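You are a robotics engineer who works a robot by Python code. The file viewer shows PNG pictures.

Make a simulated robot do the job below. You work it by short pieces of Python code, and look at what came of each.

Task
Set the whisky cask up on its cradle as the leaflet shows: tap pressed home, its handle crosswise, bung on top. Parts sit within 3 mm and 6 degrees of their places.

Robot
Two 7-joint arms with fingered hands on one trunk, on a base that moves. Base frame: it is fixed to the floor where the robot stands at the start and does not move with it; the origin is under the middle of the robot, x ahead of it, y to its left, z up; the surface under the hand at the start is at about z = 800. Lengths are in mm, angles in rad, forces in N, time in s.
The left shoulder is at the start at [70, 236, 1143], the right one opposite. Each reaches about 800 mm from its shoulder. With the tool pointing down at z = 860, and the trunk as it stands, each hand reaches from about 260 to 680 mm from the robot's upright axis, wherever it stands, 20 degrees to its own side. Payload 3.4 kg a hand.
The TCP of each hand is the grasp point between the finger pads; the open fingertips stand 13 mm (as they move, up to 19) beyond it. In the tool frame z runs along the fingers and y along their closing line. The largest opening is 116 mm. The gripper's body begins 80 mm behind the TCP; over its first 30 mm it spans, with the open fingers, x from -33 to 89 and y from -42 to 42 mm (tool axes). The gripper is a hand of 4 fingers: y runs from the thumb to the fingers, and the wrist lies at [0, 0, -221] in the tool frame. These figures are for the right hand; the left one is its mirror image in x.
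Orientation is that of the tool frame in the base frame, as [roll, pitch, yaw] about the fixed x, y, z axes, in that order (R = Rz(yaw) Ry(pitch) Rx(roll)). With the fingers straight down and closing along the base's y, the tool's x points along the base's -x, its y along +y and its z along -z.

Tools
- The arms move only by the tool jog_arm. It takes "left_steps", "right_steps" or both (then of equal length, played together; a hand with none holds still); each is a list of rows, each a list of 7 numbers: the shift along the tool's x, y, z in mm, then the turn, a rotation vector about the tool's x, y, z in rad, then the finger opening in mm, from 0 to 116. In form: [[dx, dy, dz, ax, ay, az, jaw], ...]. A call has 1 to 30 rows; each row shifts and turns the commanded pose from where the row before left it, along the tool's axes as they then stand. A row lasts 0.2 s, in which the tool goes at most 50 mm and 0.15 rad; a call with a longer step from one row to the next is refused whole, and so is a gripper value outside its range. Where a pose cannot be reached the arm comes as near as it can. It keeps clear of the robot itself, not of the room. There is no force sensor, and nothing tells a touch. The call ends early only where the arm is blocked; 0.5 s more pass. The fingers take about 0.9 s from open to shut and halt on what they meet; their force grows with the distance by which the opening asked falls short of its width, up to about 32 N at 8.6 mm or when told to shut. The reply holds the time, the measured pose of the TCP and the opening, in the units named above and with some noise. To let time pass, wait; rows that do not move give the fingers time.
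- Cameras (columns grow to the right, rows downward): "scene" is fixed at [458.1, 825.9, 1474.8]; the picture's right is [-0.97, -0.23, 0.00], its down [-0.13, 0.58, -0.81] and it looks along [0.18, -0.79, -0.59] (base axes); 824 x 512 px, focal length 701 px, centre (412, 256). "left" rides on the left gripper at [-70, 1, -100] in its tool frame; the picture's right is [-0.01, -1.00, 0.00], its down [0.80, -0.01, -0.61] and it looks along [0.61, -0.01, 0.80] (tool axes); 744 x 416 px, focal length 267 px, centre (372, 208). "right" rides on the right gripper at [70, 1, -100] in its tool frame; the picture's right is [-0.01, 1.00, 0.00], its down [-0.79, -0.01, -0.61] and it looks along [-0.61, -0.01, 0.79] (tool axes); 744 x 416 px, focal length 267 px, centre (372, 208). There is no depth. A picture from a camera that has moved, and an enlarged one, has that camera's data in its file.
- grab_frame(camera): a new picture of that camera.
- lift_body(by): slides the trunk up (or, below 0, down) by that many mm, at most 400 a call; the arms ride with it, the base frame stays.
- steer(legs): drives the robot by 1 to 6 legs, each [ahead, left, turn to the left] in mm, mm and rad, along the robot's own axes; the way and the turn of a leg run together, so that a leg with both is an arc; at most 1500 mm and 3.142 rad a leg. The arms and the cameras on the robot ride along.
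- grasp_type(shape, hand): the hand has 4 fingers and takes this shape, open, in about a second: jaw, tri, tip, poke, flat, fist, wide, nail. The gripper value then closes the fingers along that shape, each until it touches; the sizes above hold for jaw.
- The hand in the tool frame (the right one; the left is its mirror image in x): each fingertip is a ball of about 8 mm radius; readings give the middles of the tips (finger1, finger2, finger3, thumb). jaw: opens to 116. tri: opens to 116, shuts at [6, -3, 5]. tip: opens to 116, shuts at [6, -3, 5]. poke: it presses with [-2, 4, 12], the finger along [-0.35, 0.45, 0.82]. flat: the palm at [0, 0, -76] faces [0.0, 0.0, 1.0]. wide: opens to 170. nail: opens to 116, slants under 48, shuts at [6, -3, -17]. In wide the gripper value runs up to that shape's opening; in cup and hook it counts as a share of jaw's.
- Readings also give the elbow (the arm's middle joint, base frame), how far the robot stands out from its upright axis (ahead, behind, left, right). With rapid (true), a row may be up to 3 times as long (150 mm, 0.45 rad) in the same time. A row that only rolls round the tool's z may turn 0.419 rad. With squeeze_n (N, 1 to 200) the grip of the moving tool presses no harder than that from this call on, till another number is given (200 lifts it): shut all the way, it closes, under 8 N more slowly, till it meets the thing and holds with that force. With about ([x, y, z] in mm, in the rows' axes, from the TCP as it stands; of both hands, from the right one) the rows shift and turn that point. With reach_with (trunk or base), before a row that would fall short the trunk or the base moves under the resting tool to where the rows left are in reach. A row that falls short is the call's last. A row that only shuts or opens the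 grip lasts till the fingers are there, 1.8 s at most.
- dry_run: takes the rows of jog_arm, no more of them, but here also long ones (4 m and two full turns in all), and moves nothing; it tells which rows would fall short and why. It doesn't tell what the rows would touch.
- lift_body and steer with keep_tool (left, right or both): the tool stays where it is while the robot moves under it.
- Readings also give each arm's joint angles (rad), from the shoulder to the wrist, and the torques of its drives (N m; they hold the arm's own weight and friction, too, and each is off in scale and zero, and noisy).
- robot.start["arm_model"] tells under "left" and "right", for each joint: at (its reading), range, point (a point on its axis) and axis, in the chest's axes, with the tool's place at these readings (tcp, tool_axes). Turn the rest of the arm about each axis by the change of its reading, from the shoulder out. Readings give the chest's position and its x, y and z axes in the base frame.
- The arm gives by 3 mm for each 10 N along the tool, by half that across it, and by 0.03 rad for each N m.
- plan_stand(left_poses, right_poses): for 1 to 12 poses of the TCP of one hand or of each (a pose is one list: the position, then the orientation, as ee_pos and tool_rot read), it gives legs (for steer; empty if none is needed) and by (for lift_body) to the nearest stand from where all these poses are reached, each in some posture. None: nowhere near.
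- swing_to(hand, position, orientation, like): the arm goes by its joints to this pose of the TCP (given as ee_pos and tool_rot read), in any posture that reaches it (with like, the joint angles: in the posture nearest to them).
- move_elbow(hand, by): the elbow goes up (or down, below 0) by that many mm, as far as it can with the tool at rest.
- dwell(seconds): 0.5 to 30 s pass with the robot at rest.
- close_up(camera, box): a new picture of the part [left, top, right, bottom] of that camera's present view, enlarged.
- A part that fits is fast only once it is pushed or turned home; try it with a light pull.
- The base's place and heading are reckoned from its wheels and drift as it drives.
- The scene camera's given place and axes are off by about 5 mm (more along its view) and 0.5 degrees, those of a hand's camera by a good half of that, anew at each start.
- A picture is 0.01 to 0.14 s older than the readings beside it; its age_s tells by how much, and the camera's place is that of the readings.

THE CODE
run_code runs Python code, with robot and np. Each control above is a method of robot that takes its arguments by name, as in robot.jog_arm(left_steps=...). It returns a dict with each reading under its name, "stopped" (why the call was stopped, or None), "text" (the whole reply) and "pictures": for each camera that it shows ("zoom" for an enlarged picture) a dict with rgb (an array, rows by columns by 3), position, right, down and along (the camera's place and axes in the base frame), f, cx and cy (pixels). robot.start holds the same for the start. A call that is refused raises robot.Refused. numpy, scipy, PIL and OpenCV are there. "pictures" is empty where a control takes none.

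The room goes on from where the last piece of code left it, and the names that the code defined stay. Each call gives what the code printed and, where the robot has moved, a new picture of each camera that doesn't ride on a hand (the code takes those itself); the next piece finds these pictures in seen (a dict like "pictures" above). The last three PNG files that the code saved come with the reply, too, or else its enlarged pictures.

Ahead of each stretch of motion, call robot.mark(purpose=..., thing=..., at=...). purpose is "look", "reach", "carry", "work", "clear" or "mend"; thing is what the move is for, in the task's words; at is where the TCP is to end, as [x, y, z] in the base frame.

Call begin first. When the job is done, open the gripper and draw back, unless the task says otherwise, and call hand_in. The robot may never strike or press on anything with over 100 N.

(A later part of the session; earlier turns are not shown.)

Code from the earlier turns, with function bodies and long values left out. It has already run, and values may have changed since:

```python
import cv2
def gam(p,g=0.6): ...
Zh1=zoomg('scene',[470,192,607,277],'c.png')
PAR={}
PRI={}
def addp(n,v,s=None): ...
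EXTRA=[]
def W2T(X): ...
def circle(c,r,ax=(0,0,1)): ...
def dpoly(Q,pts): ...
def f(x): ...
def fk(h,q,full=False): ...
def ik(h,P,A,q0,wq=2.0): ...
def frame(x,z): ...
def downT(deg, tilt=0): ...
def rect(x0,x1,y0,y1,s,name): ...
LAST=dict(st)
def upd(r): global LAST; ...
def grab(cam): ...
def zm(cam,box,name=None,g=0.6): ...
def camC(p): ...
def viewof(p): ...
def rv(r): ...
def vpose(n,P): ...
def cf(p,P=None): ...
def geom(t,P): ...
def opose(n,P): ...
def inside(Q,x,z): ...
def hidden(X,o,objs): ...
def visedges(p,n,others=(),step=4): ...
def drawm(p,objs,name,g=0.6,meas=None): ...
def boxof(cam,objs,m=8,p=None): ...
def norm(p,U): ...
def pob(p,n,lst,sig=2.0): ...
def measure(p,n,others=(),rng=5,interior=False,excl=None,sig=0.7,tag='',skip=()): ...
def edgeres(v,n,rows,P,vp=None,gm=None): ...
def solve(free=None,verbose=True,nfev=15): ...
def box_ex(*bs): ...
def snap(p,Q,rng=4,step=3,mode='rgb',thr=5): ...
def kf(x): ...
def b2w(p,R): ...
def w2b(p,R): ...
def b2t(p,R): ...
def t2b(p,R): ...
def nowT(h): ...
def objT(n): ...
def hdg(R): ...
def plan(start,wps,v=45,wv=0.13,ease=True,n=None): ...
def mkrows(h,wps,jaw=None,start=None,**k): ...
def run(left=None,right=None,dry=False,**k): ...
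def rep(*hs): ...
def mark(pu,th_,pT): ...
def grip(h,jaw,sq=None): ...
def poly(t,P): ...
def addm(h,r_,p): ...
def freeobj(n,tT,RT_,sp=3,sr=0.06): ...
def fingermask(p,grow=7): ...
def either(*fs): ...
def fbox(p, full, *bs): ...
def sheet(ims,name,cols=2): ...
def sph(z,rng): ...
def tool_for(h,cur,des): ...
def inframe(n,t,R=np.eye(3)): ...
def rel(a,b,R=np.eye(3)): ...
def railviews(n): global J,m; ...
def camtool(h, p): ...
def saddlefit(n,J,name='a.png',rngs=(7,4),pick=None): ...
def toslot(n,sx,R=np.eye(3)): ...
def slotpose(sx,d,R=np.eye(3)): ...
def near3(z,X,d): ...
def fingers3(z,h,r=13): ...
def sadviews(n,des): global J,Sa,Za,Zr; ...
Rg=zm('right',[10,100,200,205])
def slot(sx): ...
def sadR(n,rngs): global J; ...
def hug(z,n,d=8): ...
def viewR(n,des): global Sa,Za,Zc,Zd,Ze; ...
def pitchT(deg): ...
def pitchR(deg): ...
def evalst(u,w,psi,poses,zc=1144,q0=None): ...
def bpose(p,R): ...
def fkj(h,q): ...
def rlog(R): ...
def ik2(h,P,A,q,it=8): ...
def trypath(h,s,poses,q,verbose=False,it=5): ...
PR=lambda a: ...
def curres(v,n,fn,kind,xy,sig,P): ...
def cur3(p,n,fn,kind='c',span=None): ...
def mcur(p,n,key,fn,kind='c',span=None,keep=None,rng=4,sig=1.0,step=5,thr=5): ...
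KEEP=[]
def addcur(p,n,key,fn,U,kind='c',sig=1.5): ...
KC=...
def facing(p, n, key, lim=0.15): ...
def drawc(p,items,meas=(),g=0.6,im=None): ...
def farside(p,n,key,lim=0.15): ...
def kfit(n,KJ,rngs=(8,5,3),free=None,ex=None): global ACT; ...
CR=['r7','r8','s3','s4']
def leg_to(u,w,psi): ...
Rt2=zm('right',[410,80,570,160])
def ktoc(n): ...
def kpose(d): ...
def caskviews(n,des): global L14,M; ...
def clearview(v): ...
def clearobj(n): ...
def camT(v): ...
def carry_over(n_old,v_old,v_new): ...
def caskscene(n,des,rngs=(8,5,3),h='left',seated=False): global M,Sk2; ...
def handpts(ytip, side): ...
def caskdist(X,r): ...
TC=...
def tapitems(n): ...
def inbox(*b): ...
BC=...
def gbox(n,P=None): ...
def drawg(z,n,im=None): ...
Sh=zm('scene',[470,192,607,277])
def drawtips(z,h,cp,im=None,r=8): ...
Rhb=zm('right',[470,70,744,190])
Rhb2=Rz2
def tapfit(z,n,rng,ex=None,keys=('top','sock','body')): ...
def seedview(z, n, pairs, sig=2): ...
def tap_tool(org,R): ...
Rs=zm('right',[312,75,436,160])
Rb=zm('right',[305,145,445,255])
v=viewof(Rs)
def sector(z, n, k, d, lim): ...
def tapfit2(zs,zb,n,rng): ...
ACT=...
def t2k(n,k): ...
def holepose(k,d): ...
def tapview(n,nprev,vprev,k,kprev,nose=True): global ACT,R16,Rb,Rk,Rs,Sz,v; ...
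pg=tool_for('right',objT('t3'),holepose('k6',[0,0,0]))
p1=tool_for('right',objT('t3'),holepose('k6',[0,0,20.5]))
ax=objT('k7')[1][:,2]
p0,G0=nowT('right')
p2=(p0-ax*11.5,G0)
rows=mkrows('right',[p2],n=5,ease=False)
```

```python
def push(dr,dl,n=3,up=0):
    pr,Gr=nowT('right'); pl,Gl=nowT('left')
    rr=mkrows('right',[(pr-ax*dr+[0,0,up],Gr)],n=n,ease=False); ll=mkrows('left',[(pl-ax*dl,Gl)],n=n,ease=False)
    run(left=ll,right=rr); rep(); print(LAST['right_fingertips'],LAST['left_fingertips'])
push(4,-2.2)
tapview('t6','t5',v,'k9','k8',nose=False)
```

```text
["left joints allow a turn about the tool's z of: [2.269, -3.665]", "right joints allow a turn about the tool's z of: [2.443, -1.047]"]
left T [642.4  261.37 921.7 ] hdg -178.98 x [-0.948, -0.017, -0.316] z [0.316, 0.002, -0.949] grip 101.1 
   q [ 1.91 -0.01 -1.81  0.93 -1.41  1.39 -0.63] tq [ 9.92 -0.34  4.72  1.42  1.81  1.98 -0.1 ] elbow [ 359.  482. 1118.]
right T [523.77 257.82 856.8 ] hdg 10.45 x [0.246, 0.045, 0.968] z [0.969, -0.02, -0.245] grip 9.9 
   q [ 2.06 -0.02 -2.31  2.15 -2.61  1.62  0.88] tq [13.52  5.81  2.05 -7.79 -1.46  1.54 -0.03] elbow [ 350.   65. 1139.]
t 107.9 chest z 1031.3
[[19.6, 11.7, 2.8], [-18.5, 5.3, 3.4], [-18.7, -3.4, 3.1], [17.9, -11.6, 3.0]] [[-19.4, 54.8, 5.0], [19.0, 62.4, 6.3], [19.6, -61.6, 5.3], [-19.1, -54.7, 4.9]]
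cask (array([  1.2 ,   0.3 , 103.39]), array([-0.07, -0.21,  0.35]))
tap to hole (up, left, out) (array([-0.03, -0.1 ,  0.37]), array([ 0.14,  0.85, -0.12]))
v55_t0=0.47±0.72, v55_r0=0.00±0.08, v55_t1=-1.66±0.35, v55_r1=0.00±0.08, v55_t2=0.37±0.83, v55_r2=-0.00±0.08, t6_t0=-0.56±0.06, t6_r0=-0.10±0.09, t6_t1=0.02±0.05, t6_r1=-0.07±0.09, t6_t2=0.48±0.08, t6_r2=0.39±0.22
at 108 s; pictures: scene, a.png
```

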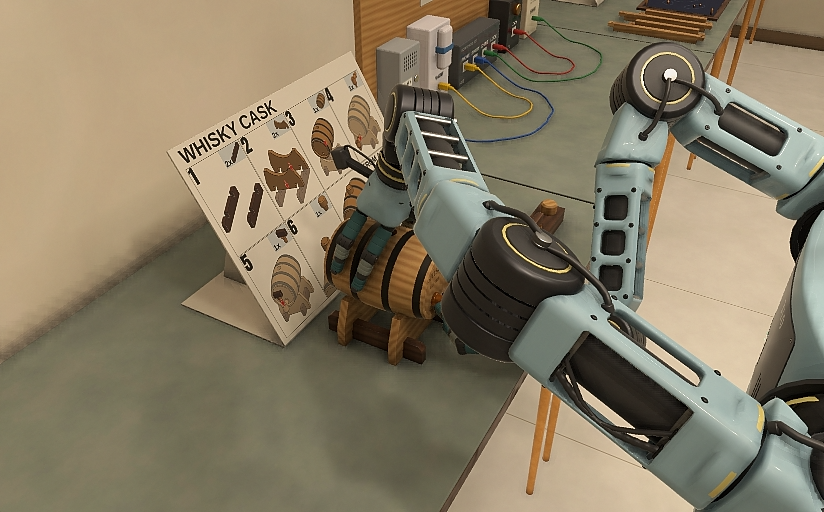

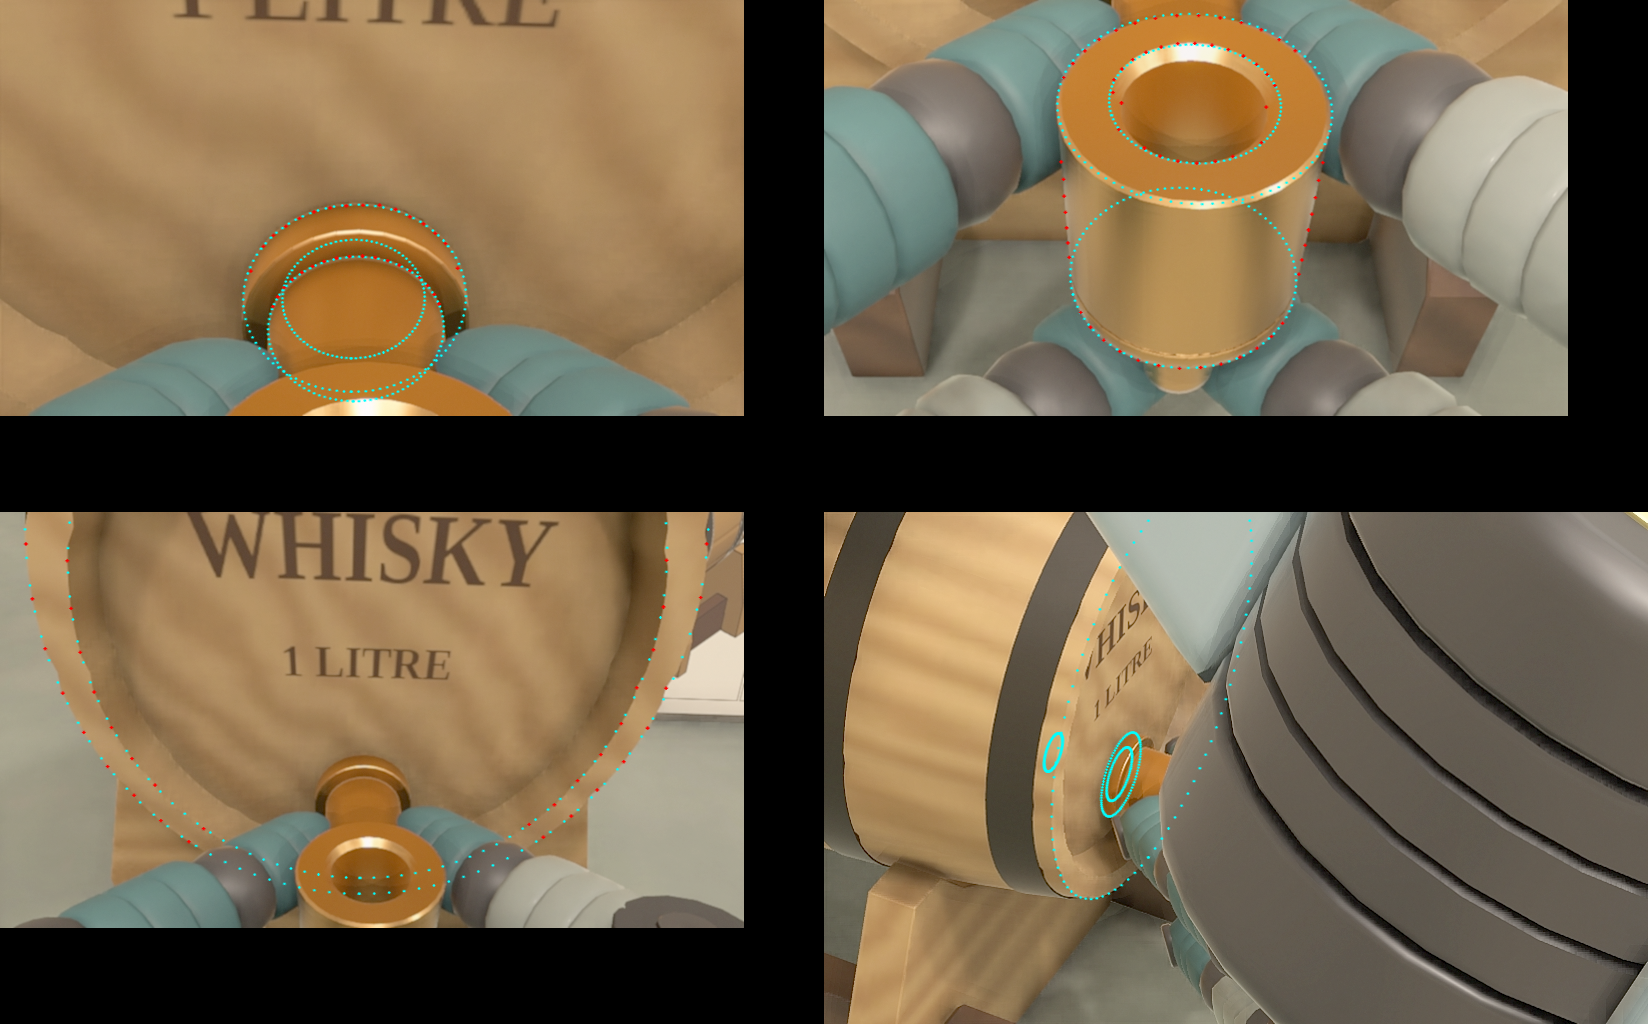

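```python
push(3.5,-2.5,up=-0.8)
tapview('t7','t6',v,'k10','k9',nose=False)
Sq=zm('scene',[420,285,458,315],'q.png')
```

```text
["left joints allow a turn about the tool's z of: [2.269, -3.665]", "right joints allow a turn about the tool's z of: [2.443, -1.047]"]
left T [641.72 262.32 921.9 ] hdg -178.75 x [-0.946, -0.021, -0.322] z [0.322, 0.003, -0.947] grip 100.8 
   q [ 1.92  0.   -1.81  0.95 -1.42  1.39 -0.61] tq [ 8.36 -2.38  4.58  3.23  3.18  3.23 -0.14] elbow [ 361.  483. 1118.]
right T [523.59 258.5  855.  ] hdg 10.68 x [0.241, 0.045, 0.969] z [0.97, -0.019, -0.24] grip 10.0 
   q [ 2.05 -0.02 -2.32  2.14 -2.61  1.62  0.88] tq [ 14.97   7.75   1.5  -10.37  -1.6    1.81  -0.1 ] elbow [ 350.   68. 1136.]
t 109.1 chest z 1031.3
[[19.6, 11.7, 2.8], [-18.5, 5.3, 3.4], [-18.7, -3.4, 3.1], [18.4, -10.6, 2.6]] [[-19.4, 54.8, 5.0], [19.0, 62.4, 6.3], [18.6, -62.0, 6.5], [-20.9, -55.7, 4.7]]
cask (array([  0.82,   0.6 , 103.33]), array([-0.07, -1.01,  0.49]))
tap to hole (up, left, out) (array([-0.16, -0.16,  0.18]), array([ 0.34,  0.49, -0.15]))
v56_t0=1.40±0.73, v56_r0=-0.00±0.08, v56_t1=-1.34±0.36, v56_r1=0.00±0.08, v56_t2=-0.50±0.84, v56_r2=0.00±0.08, t7_t0=0.58±0.06, t7_r0=0.36±0.09, t7_t1=-0.18±0.05, t7_r1=-1.12±0.09, t7_t2=0.47±0.08, t7_r2=-0.06±0.21
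at 109 s; pictures: scene, a.png, q.png
```

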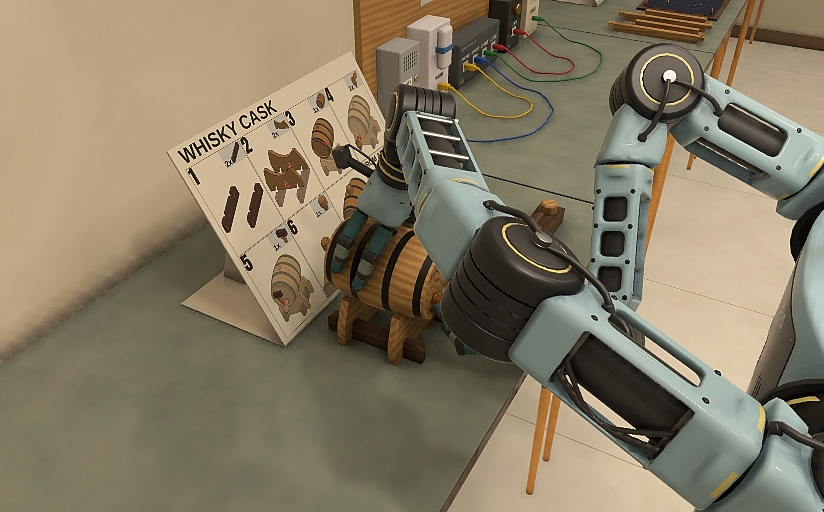

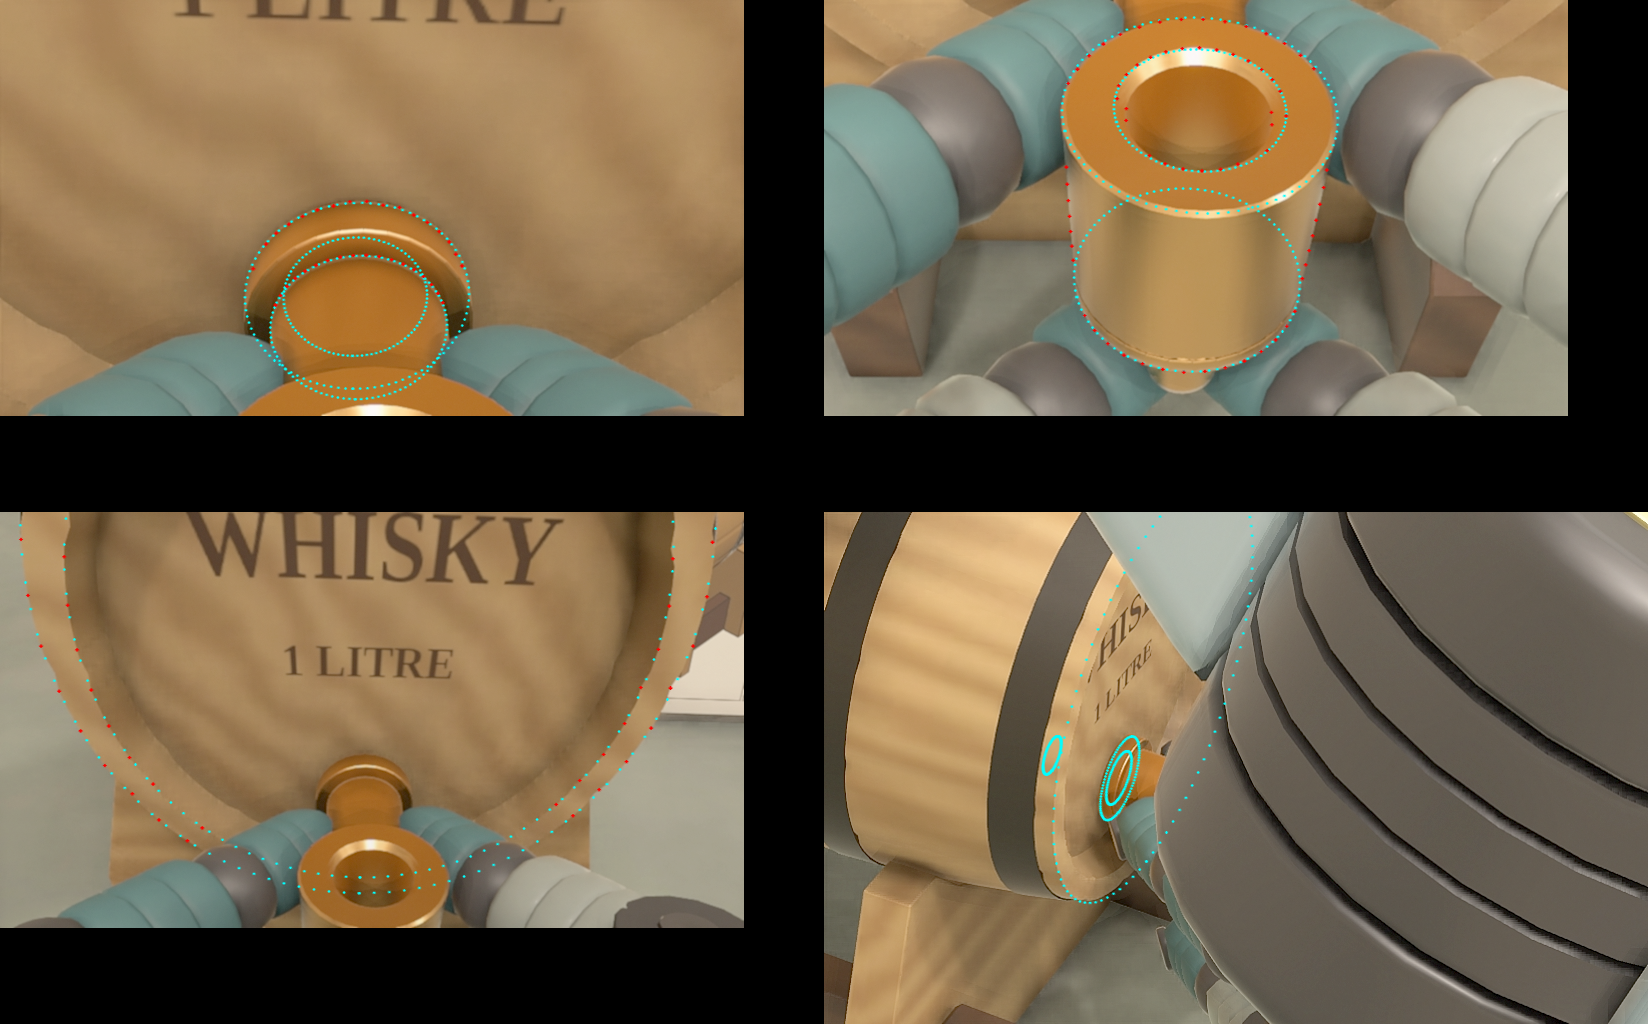

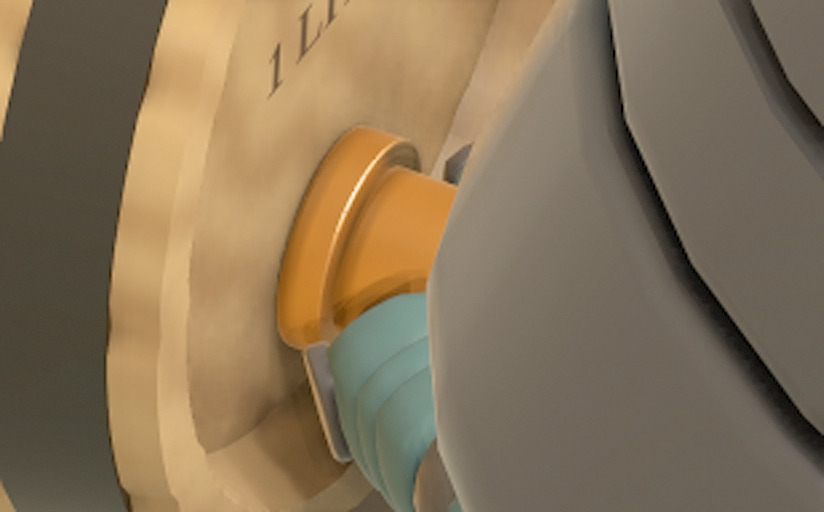

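```python
push(-10.2,5.4,n=4,up=0.6)
tapview('t8','t7',v,'k11','k10',nose=False)
Sq=zm('scene',[420,285,458,315],'q.png')
```

```text
["left joints allow a turn about the tool's z of: [2.269, -3.665]", "right joints allow a turn about the tool's z of: [2.443, -1.047]"]
left T [641.29 260.86 920.5 ] hdg -179.04 x [-0.951, -0.016, -0.31] z [0.31, 0.005, -0.951] grip 100.7 
   q [ 1.91 -0.01 -1.81  0.92 -1.41  1.4  -0.64] tq [10.95  2.    3.93 -2.27 -0.37  0.52 -0.16] elbow [ 363.  480. 1115.]
right T [522.05 258.08 856.1 ] hdg 10.74 x [0.246, 0.047, 0.968] z [0.969, -0.02, -0.245] grip 9.9 
   q [ 2.05 -0.02 -2.31  2.15 -2.6   1.62  0.87] tq [10.32  3.31  2.68 -1.04 -0.06  0.49 -0.02] elbow [ 347.   66. 1141.]
t 110.3 chest z 1031.4
[[19.6, 11.7, 2.8], [-18.5, 5.3, 3.4], [-18.7, -3.4, 3.1], [19.0, -10.5, 2.6]] [[-19.4, 54.8, 5.0], [19.0, 62.4, 6.3], [18.6, -62.0, 6.5], [-20.9, -55.7, 4.7]]
cask (array([  0.81,   0.24, 103.61]), array([-0.07, -0.4 ,  0.55]))
tap to hole (up, left, out) (array([ 0.13, -0.02, -0.25]), array([ 0.09, -2.82,  0.76]))
v57_t0=0.86±0.72, v57_r0=0.00±0.08, v57_t1=-1.70±0.36, v57_r1=-0.00±0.08, v57_t2=-0.88±0.83, v57_r2=-0.00±0.08, t8_t0=0.18±0.08, t8_r0=-0.08±0.11, t8_t1=-0.07±0.05, t8_r1=-2.89±0.12, t8_t2=-1.93±0.10, t8_r2=0.78±0.32
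at 110 s; pictures: scene, a.png, q.png
```

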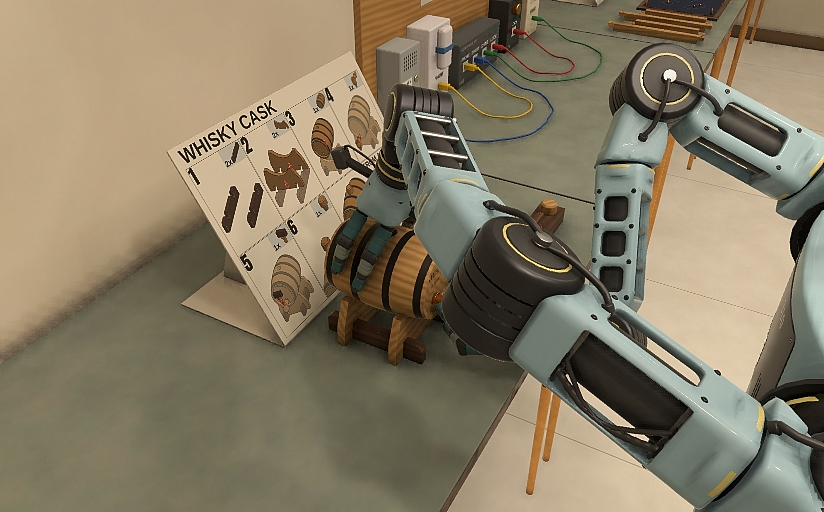

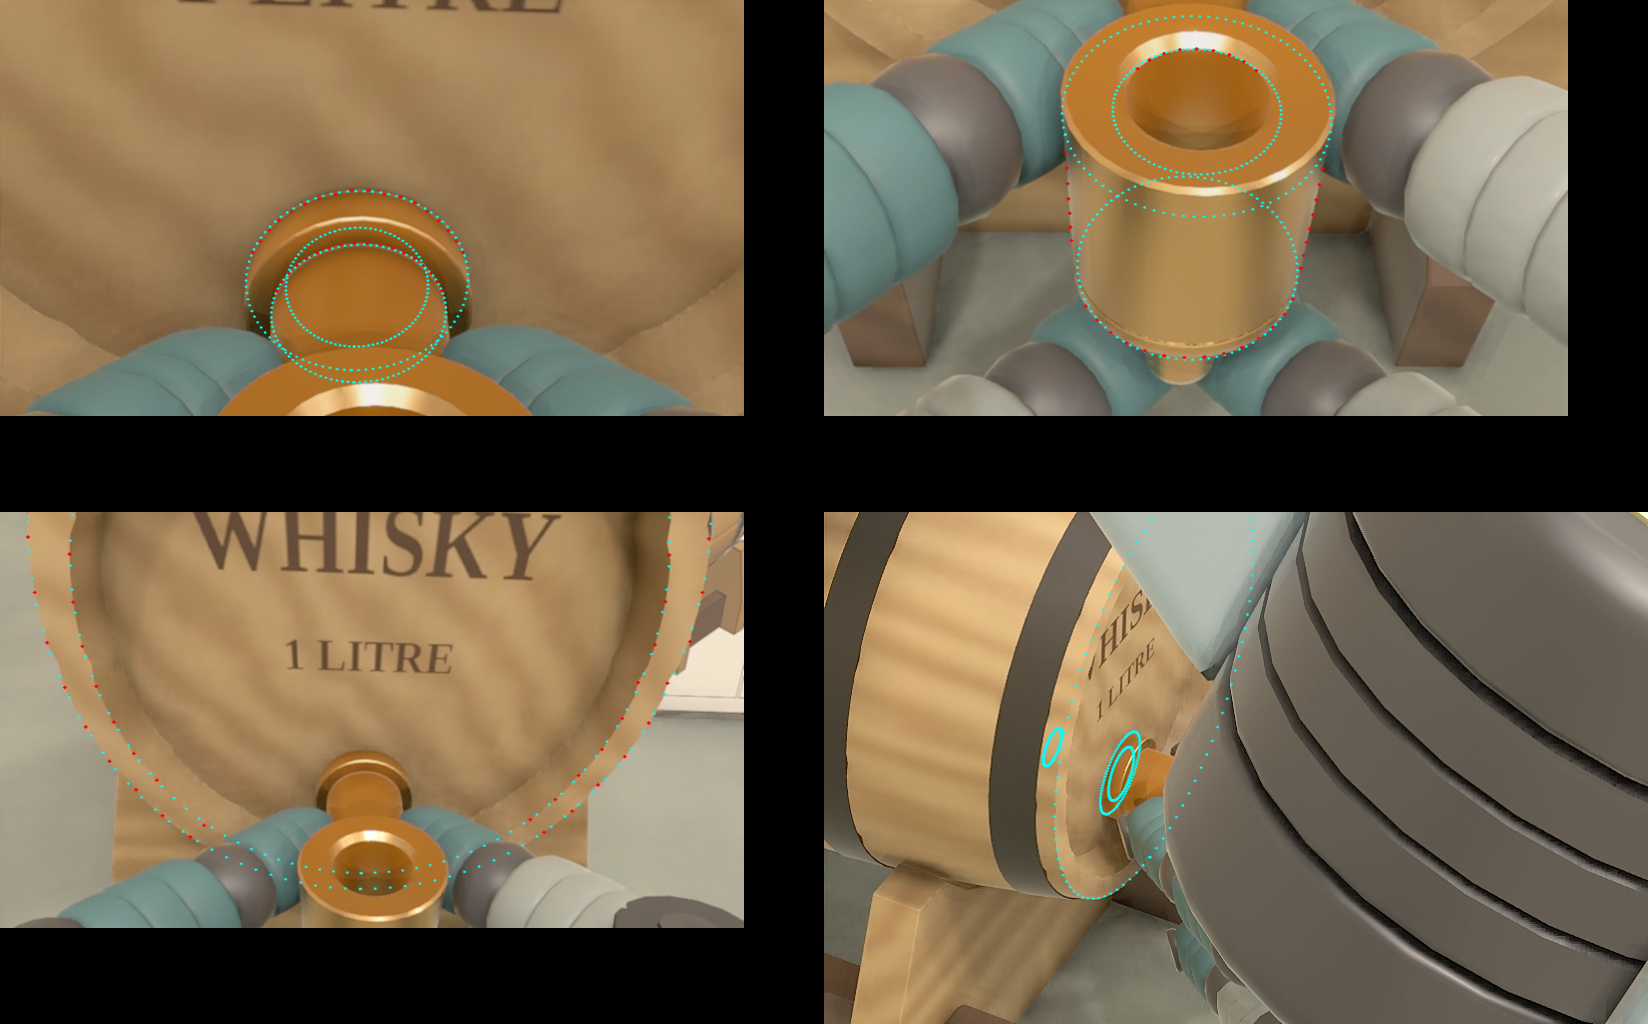

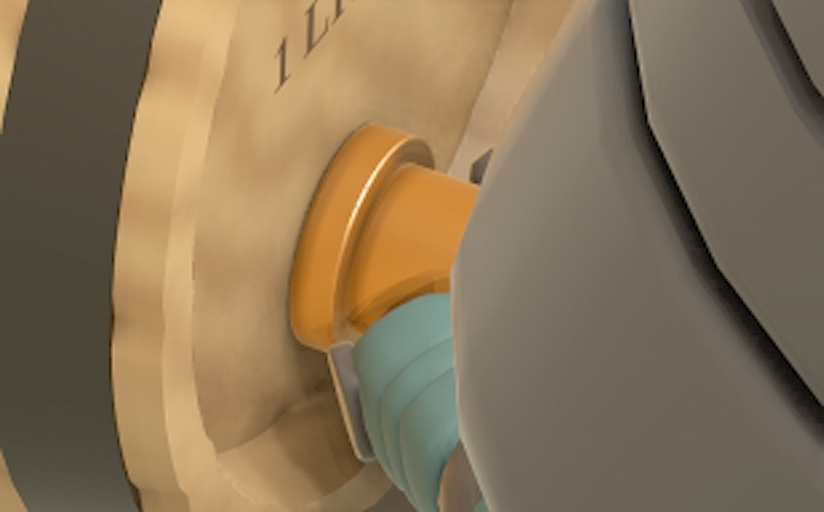

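```python
def retap(n,k,d=0.5):
    global ACT
    clearobj(n); freeobj(n,*holepose(k,[0,0,d]),sp=3,sr=0.05)
    for i in range(3): PAR[f'{n}_t{i}']=0; PAR[f'{n}_r{i}']=0
    for rng in (10,5,3):
        o,b=tapfit2(Rs,Rb,n,rng); ACT=[n]; solve(free=(n+'_',),verbose=False); ACT=None
    print('tap to hole (up, left, out)',t2k(n,k))
    sheet([drawc(Rs,[(n,TC['nb']),(n,TC['fl0']),(k,KC['hole'])],o),drawc(Rb,[(n,TC[q]) for q in ('top','sock','cone')],b)],'a.png')
retap('t8','k11')
def force(h,tq0):
    q=np.array(LAST[h+'_joint angles']); e,R,J,P=fkj(h,q); J=J.copy(); J[:3]*=0.3
    dt=np.array(LAST[h+'_joint torques'])-np.array(tq0)
    w=np.linalg.lstsq(np.r_[J.T,np.diag([.01,.01,.01,.3,.3,.3])],np.r_[dt,np.zeros(6)],rcond=None)[0]; return w
print(force('right',[11.11,2.38,3.13,-2.49,-0.76,0.82,0.]), force('left',[11.39,2.31,4.22,-1.73,-0.08,0.6,-0.03]))
```

```text
tap to hole (up, left, out) (array([ 0.09, -0.01,  0.48]), array([-0.07,  1.11, -0.19]))
[-2.72 -4.89  1.74  0.31  0.96  0.55] [ 4.71 -2.59 -0.48  0.56  0.64  0.13]
at 110 s; pictures: a.png
```

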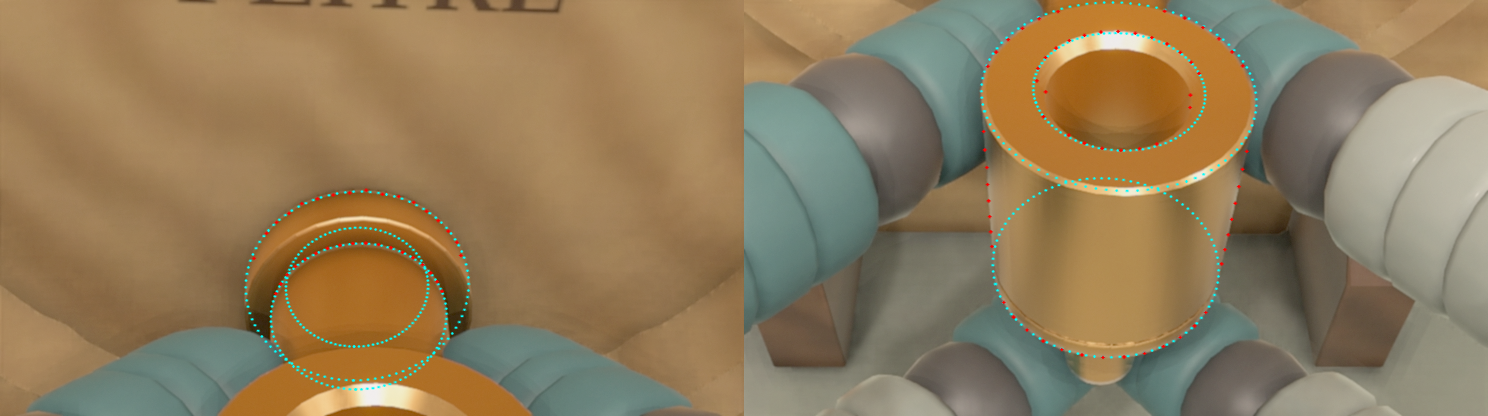

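```python
push(-2.2,0.6,n=2)
Sq_prev=Sq
tapview('t9','t8',v,'k12','k11',nose=False); retap('t9','k12')
print(force('right',[11.11,2.38,3.13,-2.49,-0.76,0.82,0.]), force('left',[11.39,2.31,4.22,-1.73,-0.08,0.6,-0.03]))
Sq=zm('scene',[420,285,458,315],'q.png')
```

```text
["left joints allow a turn about the tool's z of: [2.269, -3.665]", "right joints allow a turn about the tool's z of: [2.443, -1.047]"]
left T [641.03 260.68 920.4 ] hdg -179.09 x [-0.951, -0.015, -0.308] z [0.308, 0.004, -0.951] grip 100.7 
   q [ 1.91 -0.02 -1.81  0.91 -1.41  1.4  -0.64] tq [11.29  1.79  4.26 -2.82 -0.72 -0.41 -0.07] elbow [ 358.  480. 1114.]
right T [521.07 258.23 855.7 ] hdg 10.57 x [0.251, 0.047, 0.967] z [0.968, -0.024, -0.25] grip 9.8 
   q [ 2.05 -0.02 -2.31  2.15 -2.6   1.62  0.87] tq [ 8.7   1.52  3.11  0.72 -0.09  0.06 -0.03] elbow [ 347.   66. 1141.]
t 111.0 chest z 1031.4
[[19.6, 11.7, 2.8], [-18.5, 5.3, 3.4], [-18.7, -3.4, 3.1], [19.0, -10.5, 2.6]] [[-19.4, 54.8, 5.0], [19.0, 62.4, 6.3], [18.6, -62.0, 6.5], [-18.7, -55.1, 4.6]]
cask (array([  0.32,   0.25, 103.61]), array([-0.07, -0.19,  0.44]))
tap to hole (up, left, out) (array([0.06, 0.03, 0.41]), array([ 0.03,  0.94, -0.32]))
v58_t0=1.32±0.72, v58_r0=0.00±0.08, v58_t1=-2.70±0.36, v58_r1=-0.00±0.08, v58_t2=0.11±0.83, v58_r2=-0.00±0.08, t9_t0=0.10±0.06, t9_r0=-0.03±0.09, t9_t1=-0.07±0.05, t9_r1=-0.04±0.09, t9_t2=-0.32±0.08, t9_r2=-0.11±0.22
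tap to hole (up, left, out) (array([0.06, 0.03, 0.41]), array([ 0.04,  0.93, -0.38]))
[-7.71 -3.25 -1.35  0.25  0.41  0.52] [ 8.75 -5.2  -0.64  0.58  0.63  0.22]
at 111 s; pictures: scene, a.png, q.png
```

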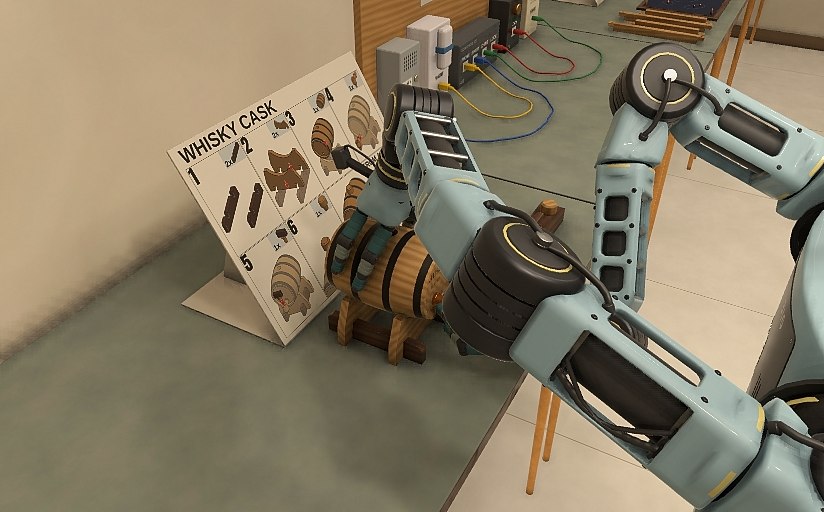

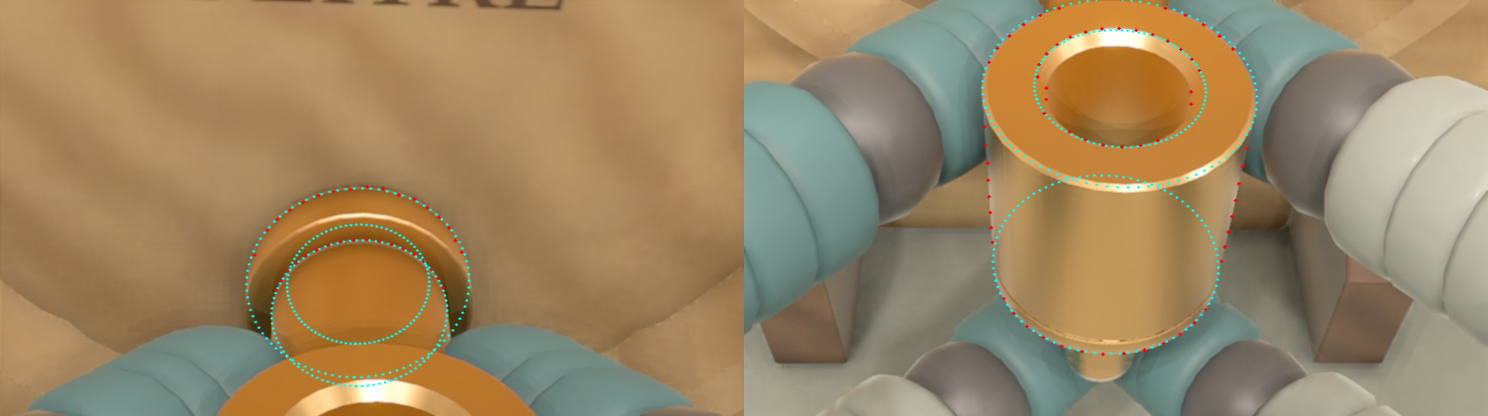

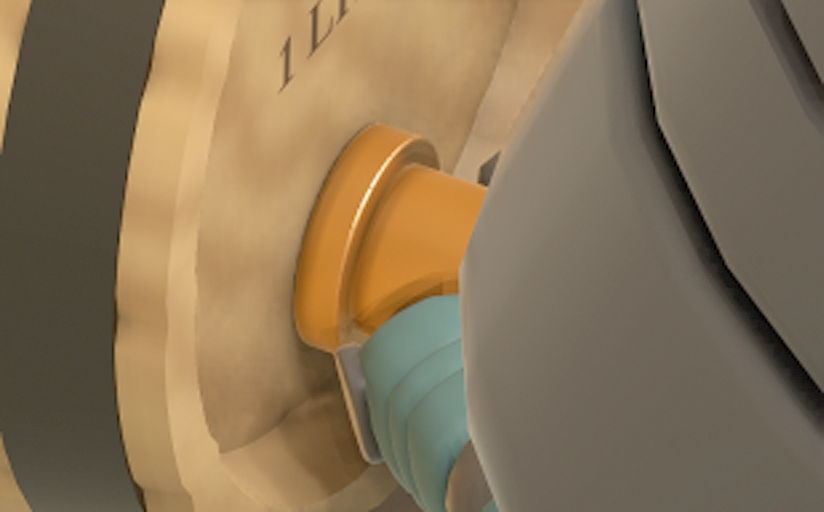

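```python
print(BC.keys(), TC.keys())
for n in ('ho','g0','b0'): print(n,objT(n))
ims=[]
for z in (Rhb,Rhb2,Rg,Rt2,Zh1,Sh):
    im=drawg(z,'g0'); im=drawc(z,[('b0',BC[k]) for k in BC],im=im); ims.append(im); print(viewof(z),camT(viewof(z))[0].round())
sheet(ims,'a.png')
sheet([gam(z,0.6) for z in (Rhb,Rhb2,Rg,Rt2,Zh1,Sh)],'b.png')
```

```text
dict_keys(['side', 'base', 'sh', 'top']) dict_keys(['top', 'sock', 'cone', 'end', 'fl', 'fl0', 'body', 'neck', 'nb', 'si'])
ho (array([510.89, -40.06, 802.01]), array([[-0., -1.,  0.],
       [ 1., -0.,  0.],
       [ 0.,  0.,  1.]]))
g0 (array([510.89, -40.06, 828.01]), array([[1., 0., 0.],
       [0., 1., 0.],
       [0., 0., 1.]]))
b0 (array([ 510.99, -100.06,  828.01]), array([[1., 0., 0.],
       [0., 1., 0.],
       [0., 0., 1.]]))
v46 [597.  20. 931.]
v46 [597.  20. 931.]
v26 [ 489.  123. 1002.]
v36 [ 585.   18. 1052.]
v2 [ 215.  915. 1470.]
v2 [ 215.  915. 1470.]
at 111 s; pictures: a.png, b.png
```

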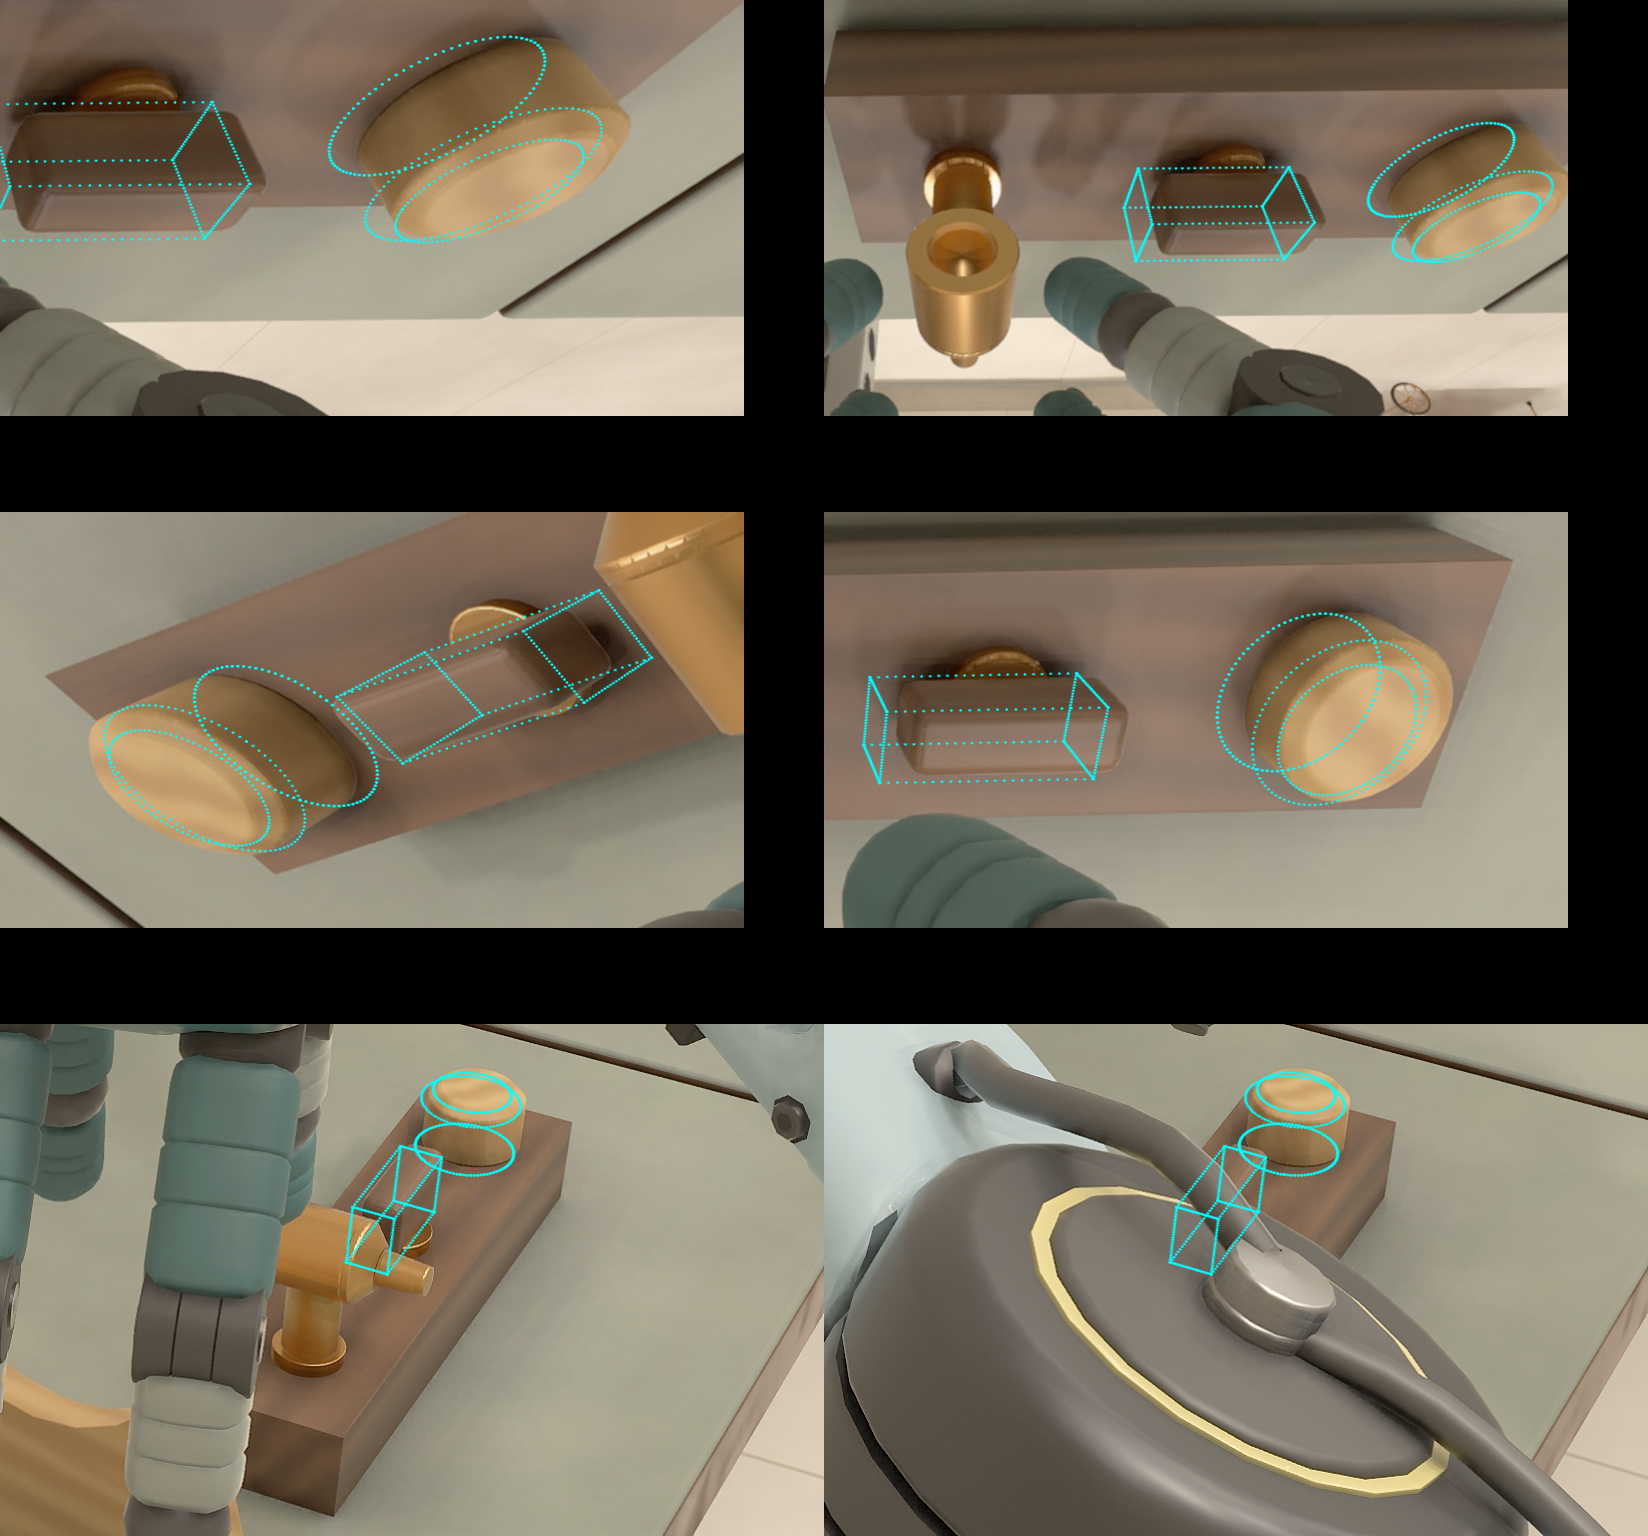

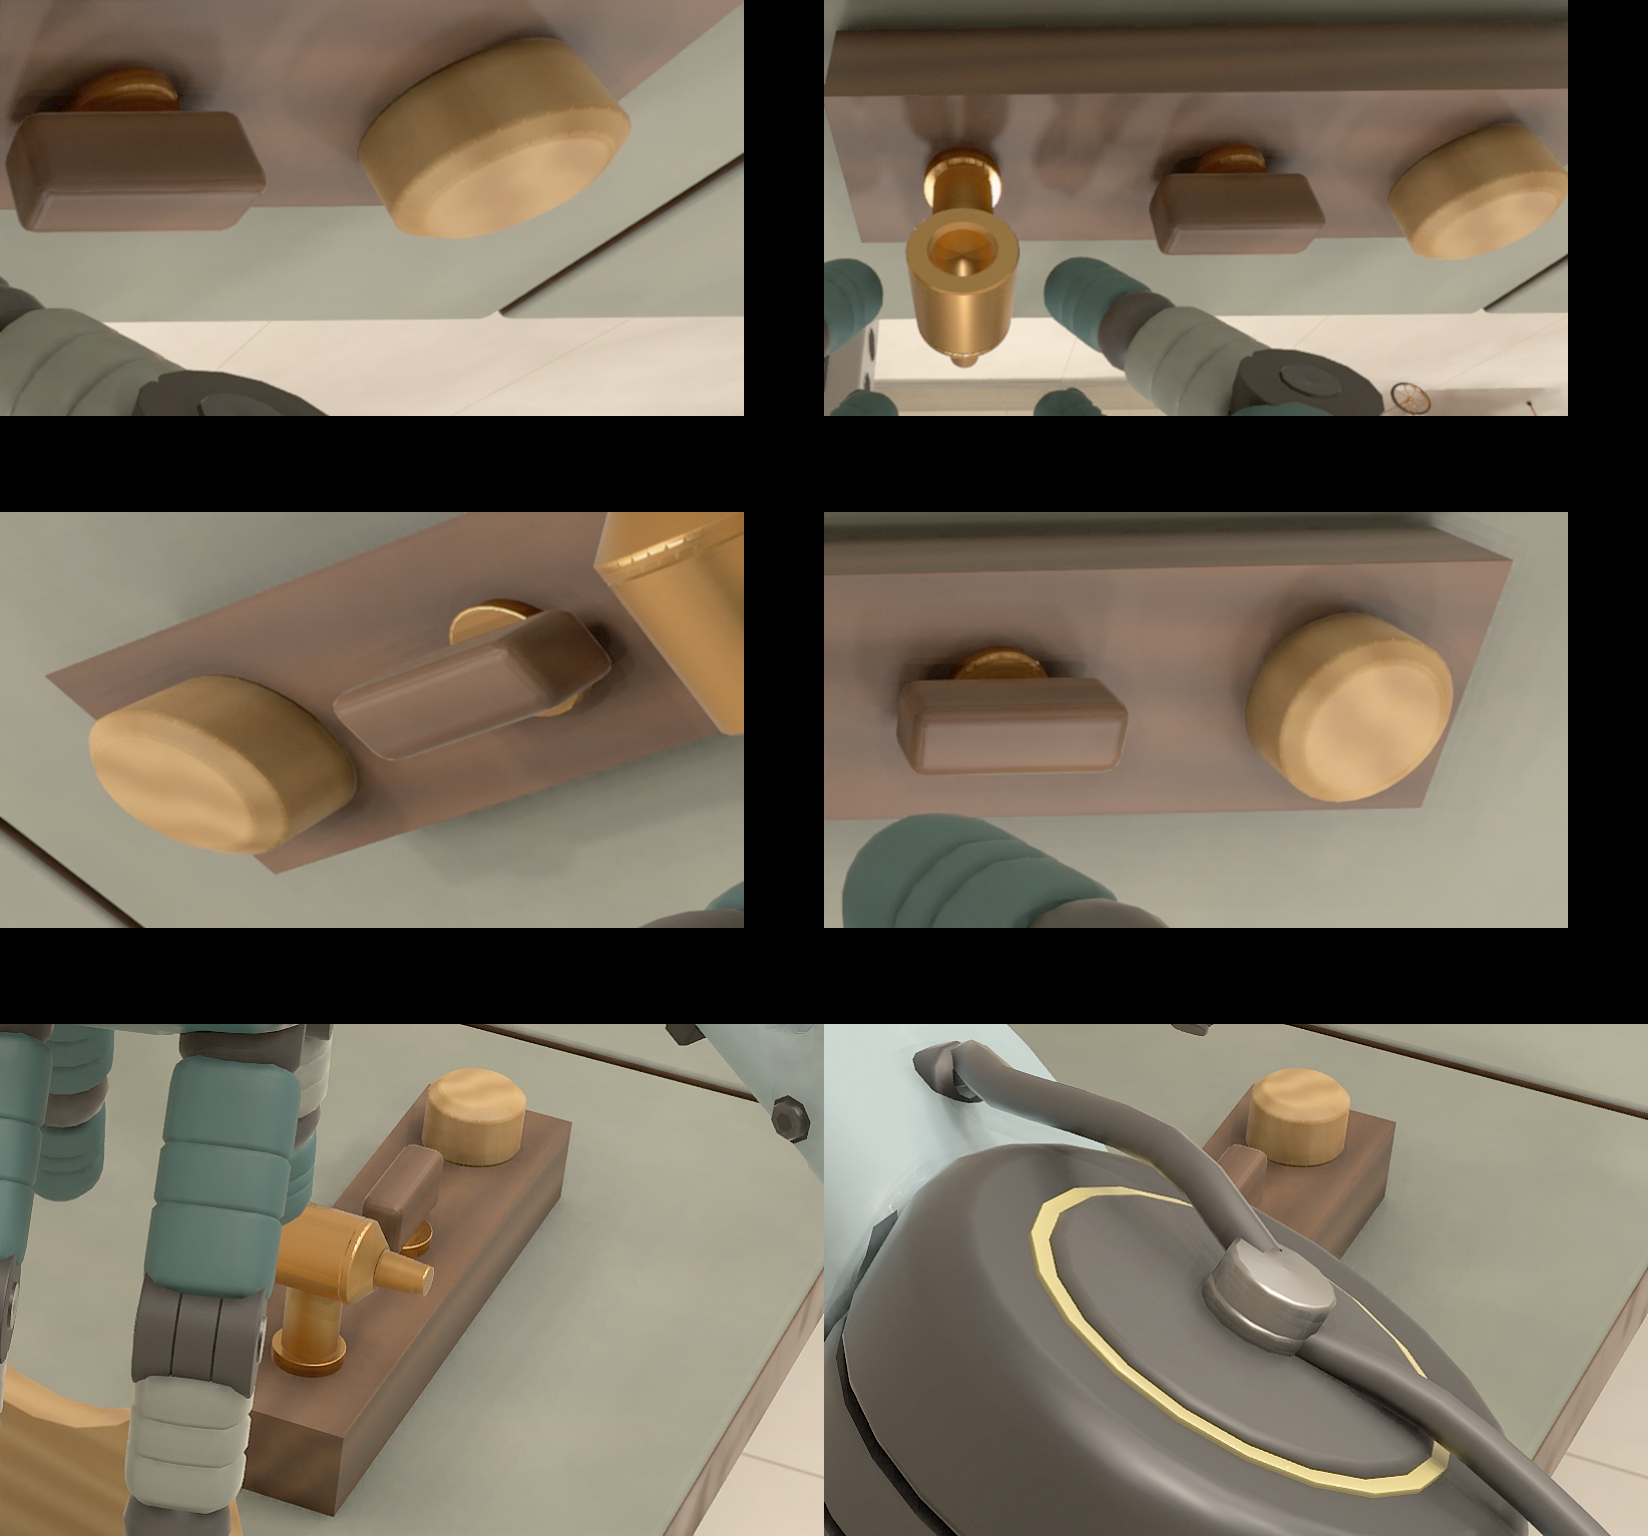

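```python
from scipy.spatial import ConvexHull
SIL={}
_a=np.linspace(0,2*np.pi,32,endpoint=False); _cs=np.c_[np.cos(_a),np.sin(_a)]
_b=np.linspace(0,2*np.pi,64,endpoint=False); _cb=np.c_[np.cos(_b),np.sin(_b)]
def shp_bar(P,o):
    r=P['grr']; C=np.array([[x*(P['gT']/2-r),y*(P['gL']/2-r),z] for x in(-1,1) for y in(-1,1) for z in (P['gz0']+r,P['gz1']-r)])
    d=C-o; d/=np.linalg.norm(d,axis=1)[:,None]; e=np.cross(d,[0.3,0.9,0.1]); e/=np.linalg.norm(e,axis=1)[:,None]; f=np.cross(d,e)
    return (C[:,None]+r*(_cs[None,:,:1]*e[:,None]+_cs[None,:,1:]*f[:,None])).reshape(-1,3)
def rev(prof): return np.concatenate([np.c_[r*_cb,np.full(len(_cb),z)] for r,z in prof])
def shp_col(P,o): return rev([(P['gfr'],P['gc0']),(P['gfr'],P['gc1'])])
def shp_bung(P,o): return rev([(P['bR0'],P['bz0']),(P['bR'],P['bz']),(P['bR1'],P['bz1'])])
def hull(v_,n,sh,P):
    o,C=vpose(v_,P); t,R=opose(n,P); X=t+sh(P,R.T@(o-t))@R.T; c=(X-o)@C; xy=c[:,:2]/c[:,2:]; return ConvexHull(xy),xy
def silres(v_,n,sh,xy,s,P):
    H,_=hull(v_,n,sh,P); return (xy@H.equations[:,:2].T+H.equations[:,2]).max(1)/s
def silpoly(z,n,sh,sp=3):
    H,xy=hull(viewof(z),n,sh,PAR); U=xy[H.vertices]*z['f']+[z['cx'],z['cy']]; U=np.r_[U,U[:1]]
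    c=np.r_[0,np.cumsum(np.linalg.norm(np.diff(U,axis=0),axis=1))]; s=np.arange(0,c[-1],sp); return np.c_[np.interp(s,c,U[:,0]),np.interp(s,c,U[:,1])]
def inside(z,n,sh,m=3):
    def f(U):
        H,_=hull(viewof(z),n,sh,PAR); return (norm(z,U)@H.equations[:,:2].T+H.equations[:,2]).max(1)*z['f']<m
    return f
def msil(z,n,sh,rng=5,ex=None,thr=2,step=3,sig=1.0):
    U=snap(z,silpoly(z,n,sh),rng=rng,step=step,thr=thr); SIL.pop((id(z),n,sh.__name__),None)
    if len(U) and ex is not None: U=U[~ex(U)]
    if not len(U): return np.zeros((0,2))
    SIL[(id(z),n,sh.__name__)]=(viewof(z),n,sh,norm(z,U),sig*max(1,len(U)/12)**.5/z['f']); KEEP.append(z); return U
def drawsil(z,items,meas=(),im=None,g=0.6):
    im=np.ascontiguousarray(gam(z,g)) if im is None else im
    for n,sh in items:
        for u in silpoly(z,n,sh,6):
            if abs(u).max()<5000: cv2.circle(im,(int((u[0]-.5)*16),int((u[1]-.5)*16)),11,(0,255,255),-1,cv2.LINE_AA,4)
    for U in meas:
        for u in U: cv2.circle(im,(int((u[0]-.5)*16),int((u[1]-.5)*16)),18,(255,0,0),-1,cv2.LINE_AA,4)
    return im
EXTRA.append(lambda P:np.concatenate([silres(*c,P) for c in SIL.values() if ACT is None or c[1] in ACT]+[np.zeros(1)]))
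for k,val,s in (('grr',2,1),('gc0',0.0,0.01),('gc1',2.5,2),('bR0',13.5,2),('bz0',0.0,0.01)): addp(k,val,s)
for k in ('gL','gT','gz0','gz1','gfr','bR','bz','bz1','bR1'): print(k,PRI.get(k))
PAR.update(gL=35,gT=11.5,gz0=5,gz1=21.5)
freeobj('g1',[510.9,-45,828.01],np.eye(3),sp=3,sr=0.02); freeobj('b1',[511,-105.5,828.01],np.eye(3),sp=3,sr=0.005)
PRI['g1_t2']=(0,0.01); PRI['b1_t2']=(0,0.01)
ZS=[Rhb,Rg,Rt2,Zh1]
sheet([drawsil(z,[('g1',shp_bar),('g1',shp_col),('b1',shp_bung)]) for z in ZS],'a.png')
```

```text
gL (36.0, 4)
gT (12.0, 4)
gz0 (4.0, 4)
gz1 (22.0, 4)
gfr (9.0, 4)
bR (14.0, 4)
bz (16.0, 4)
bz1 (19.0, 4)
bR1 (11.0, 4)
at 111 s; pictures: a.png
```

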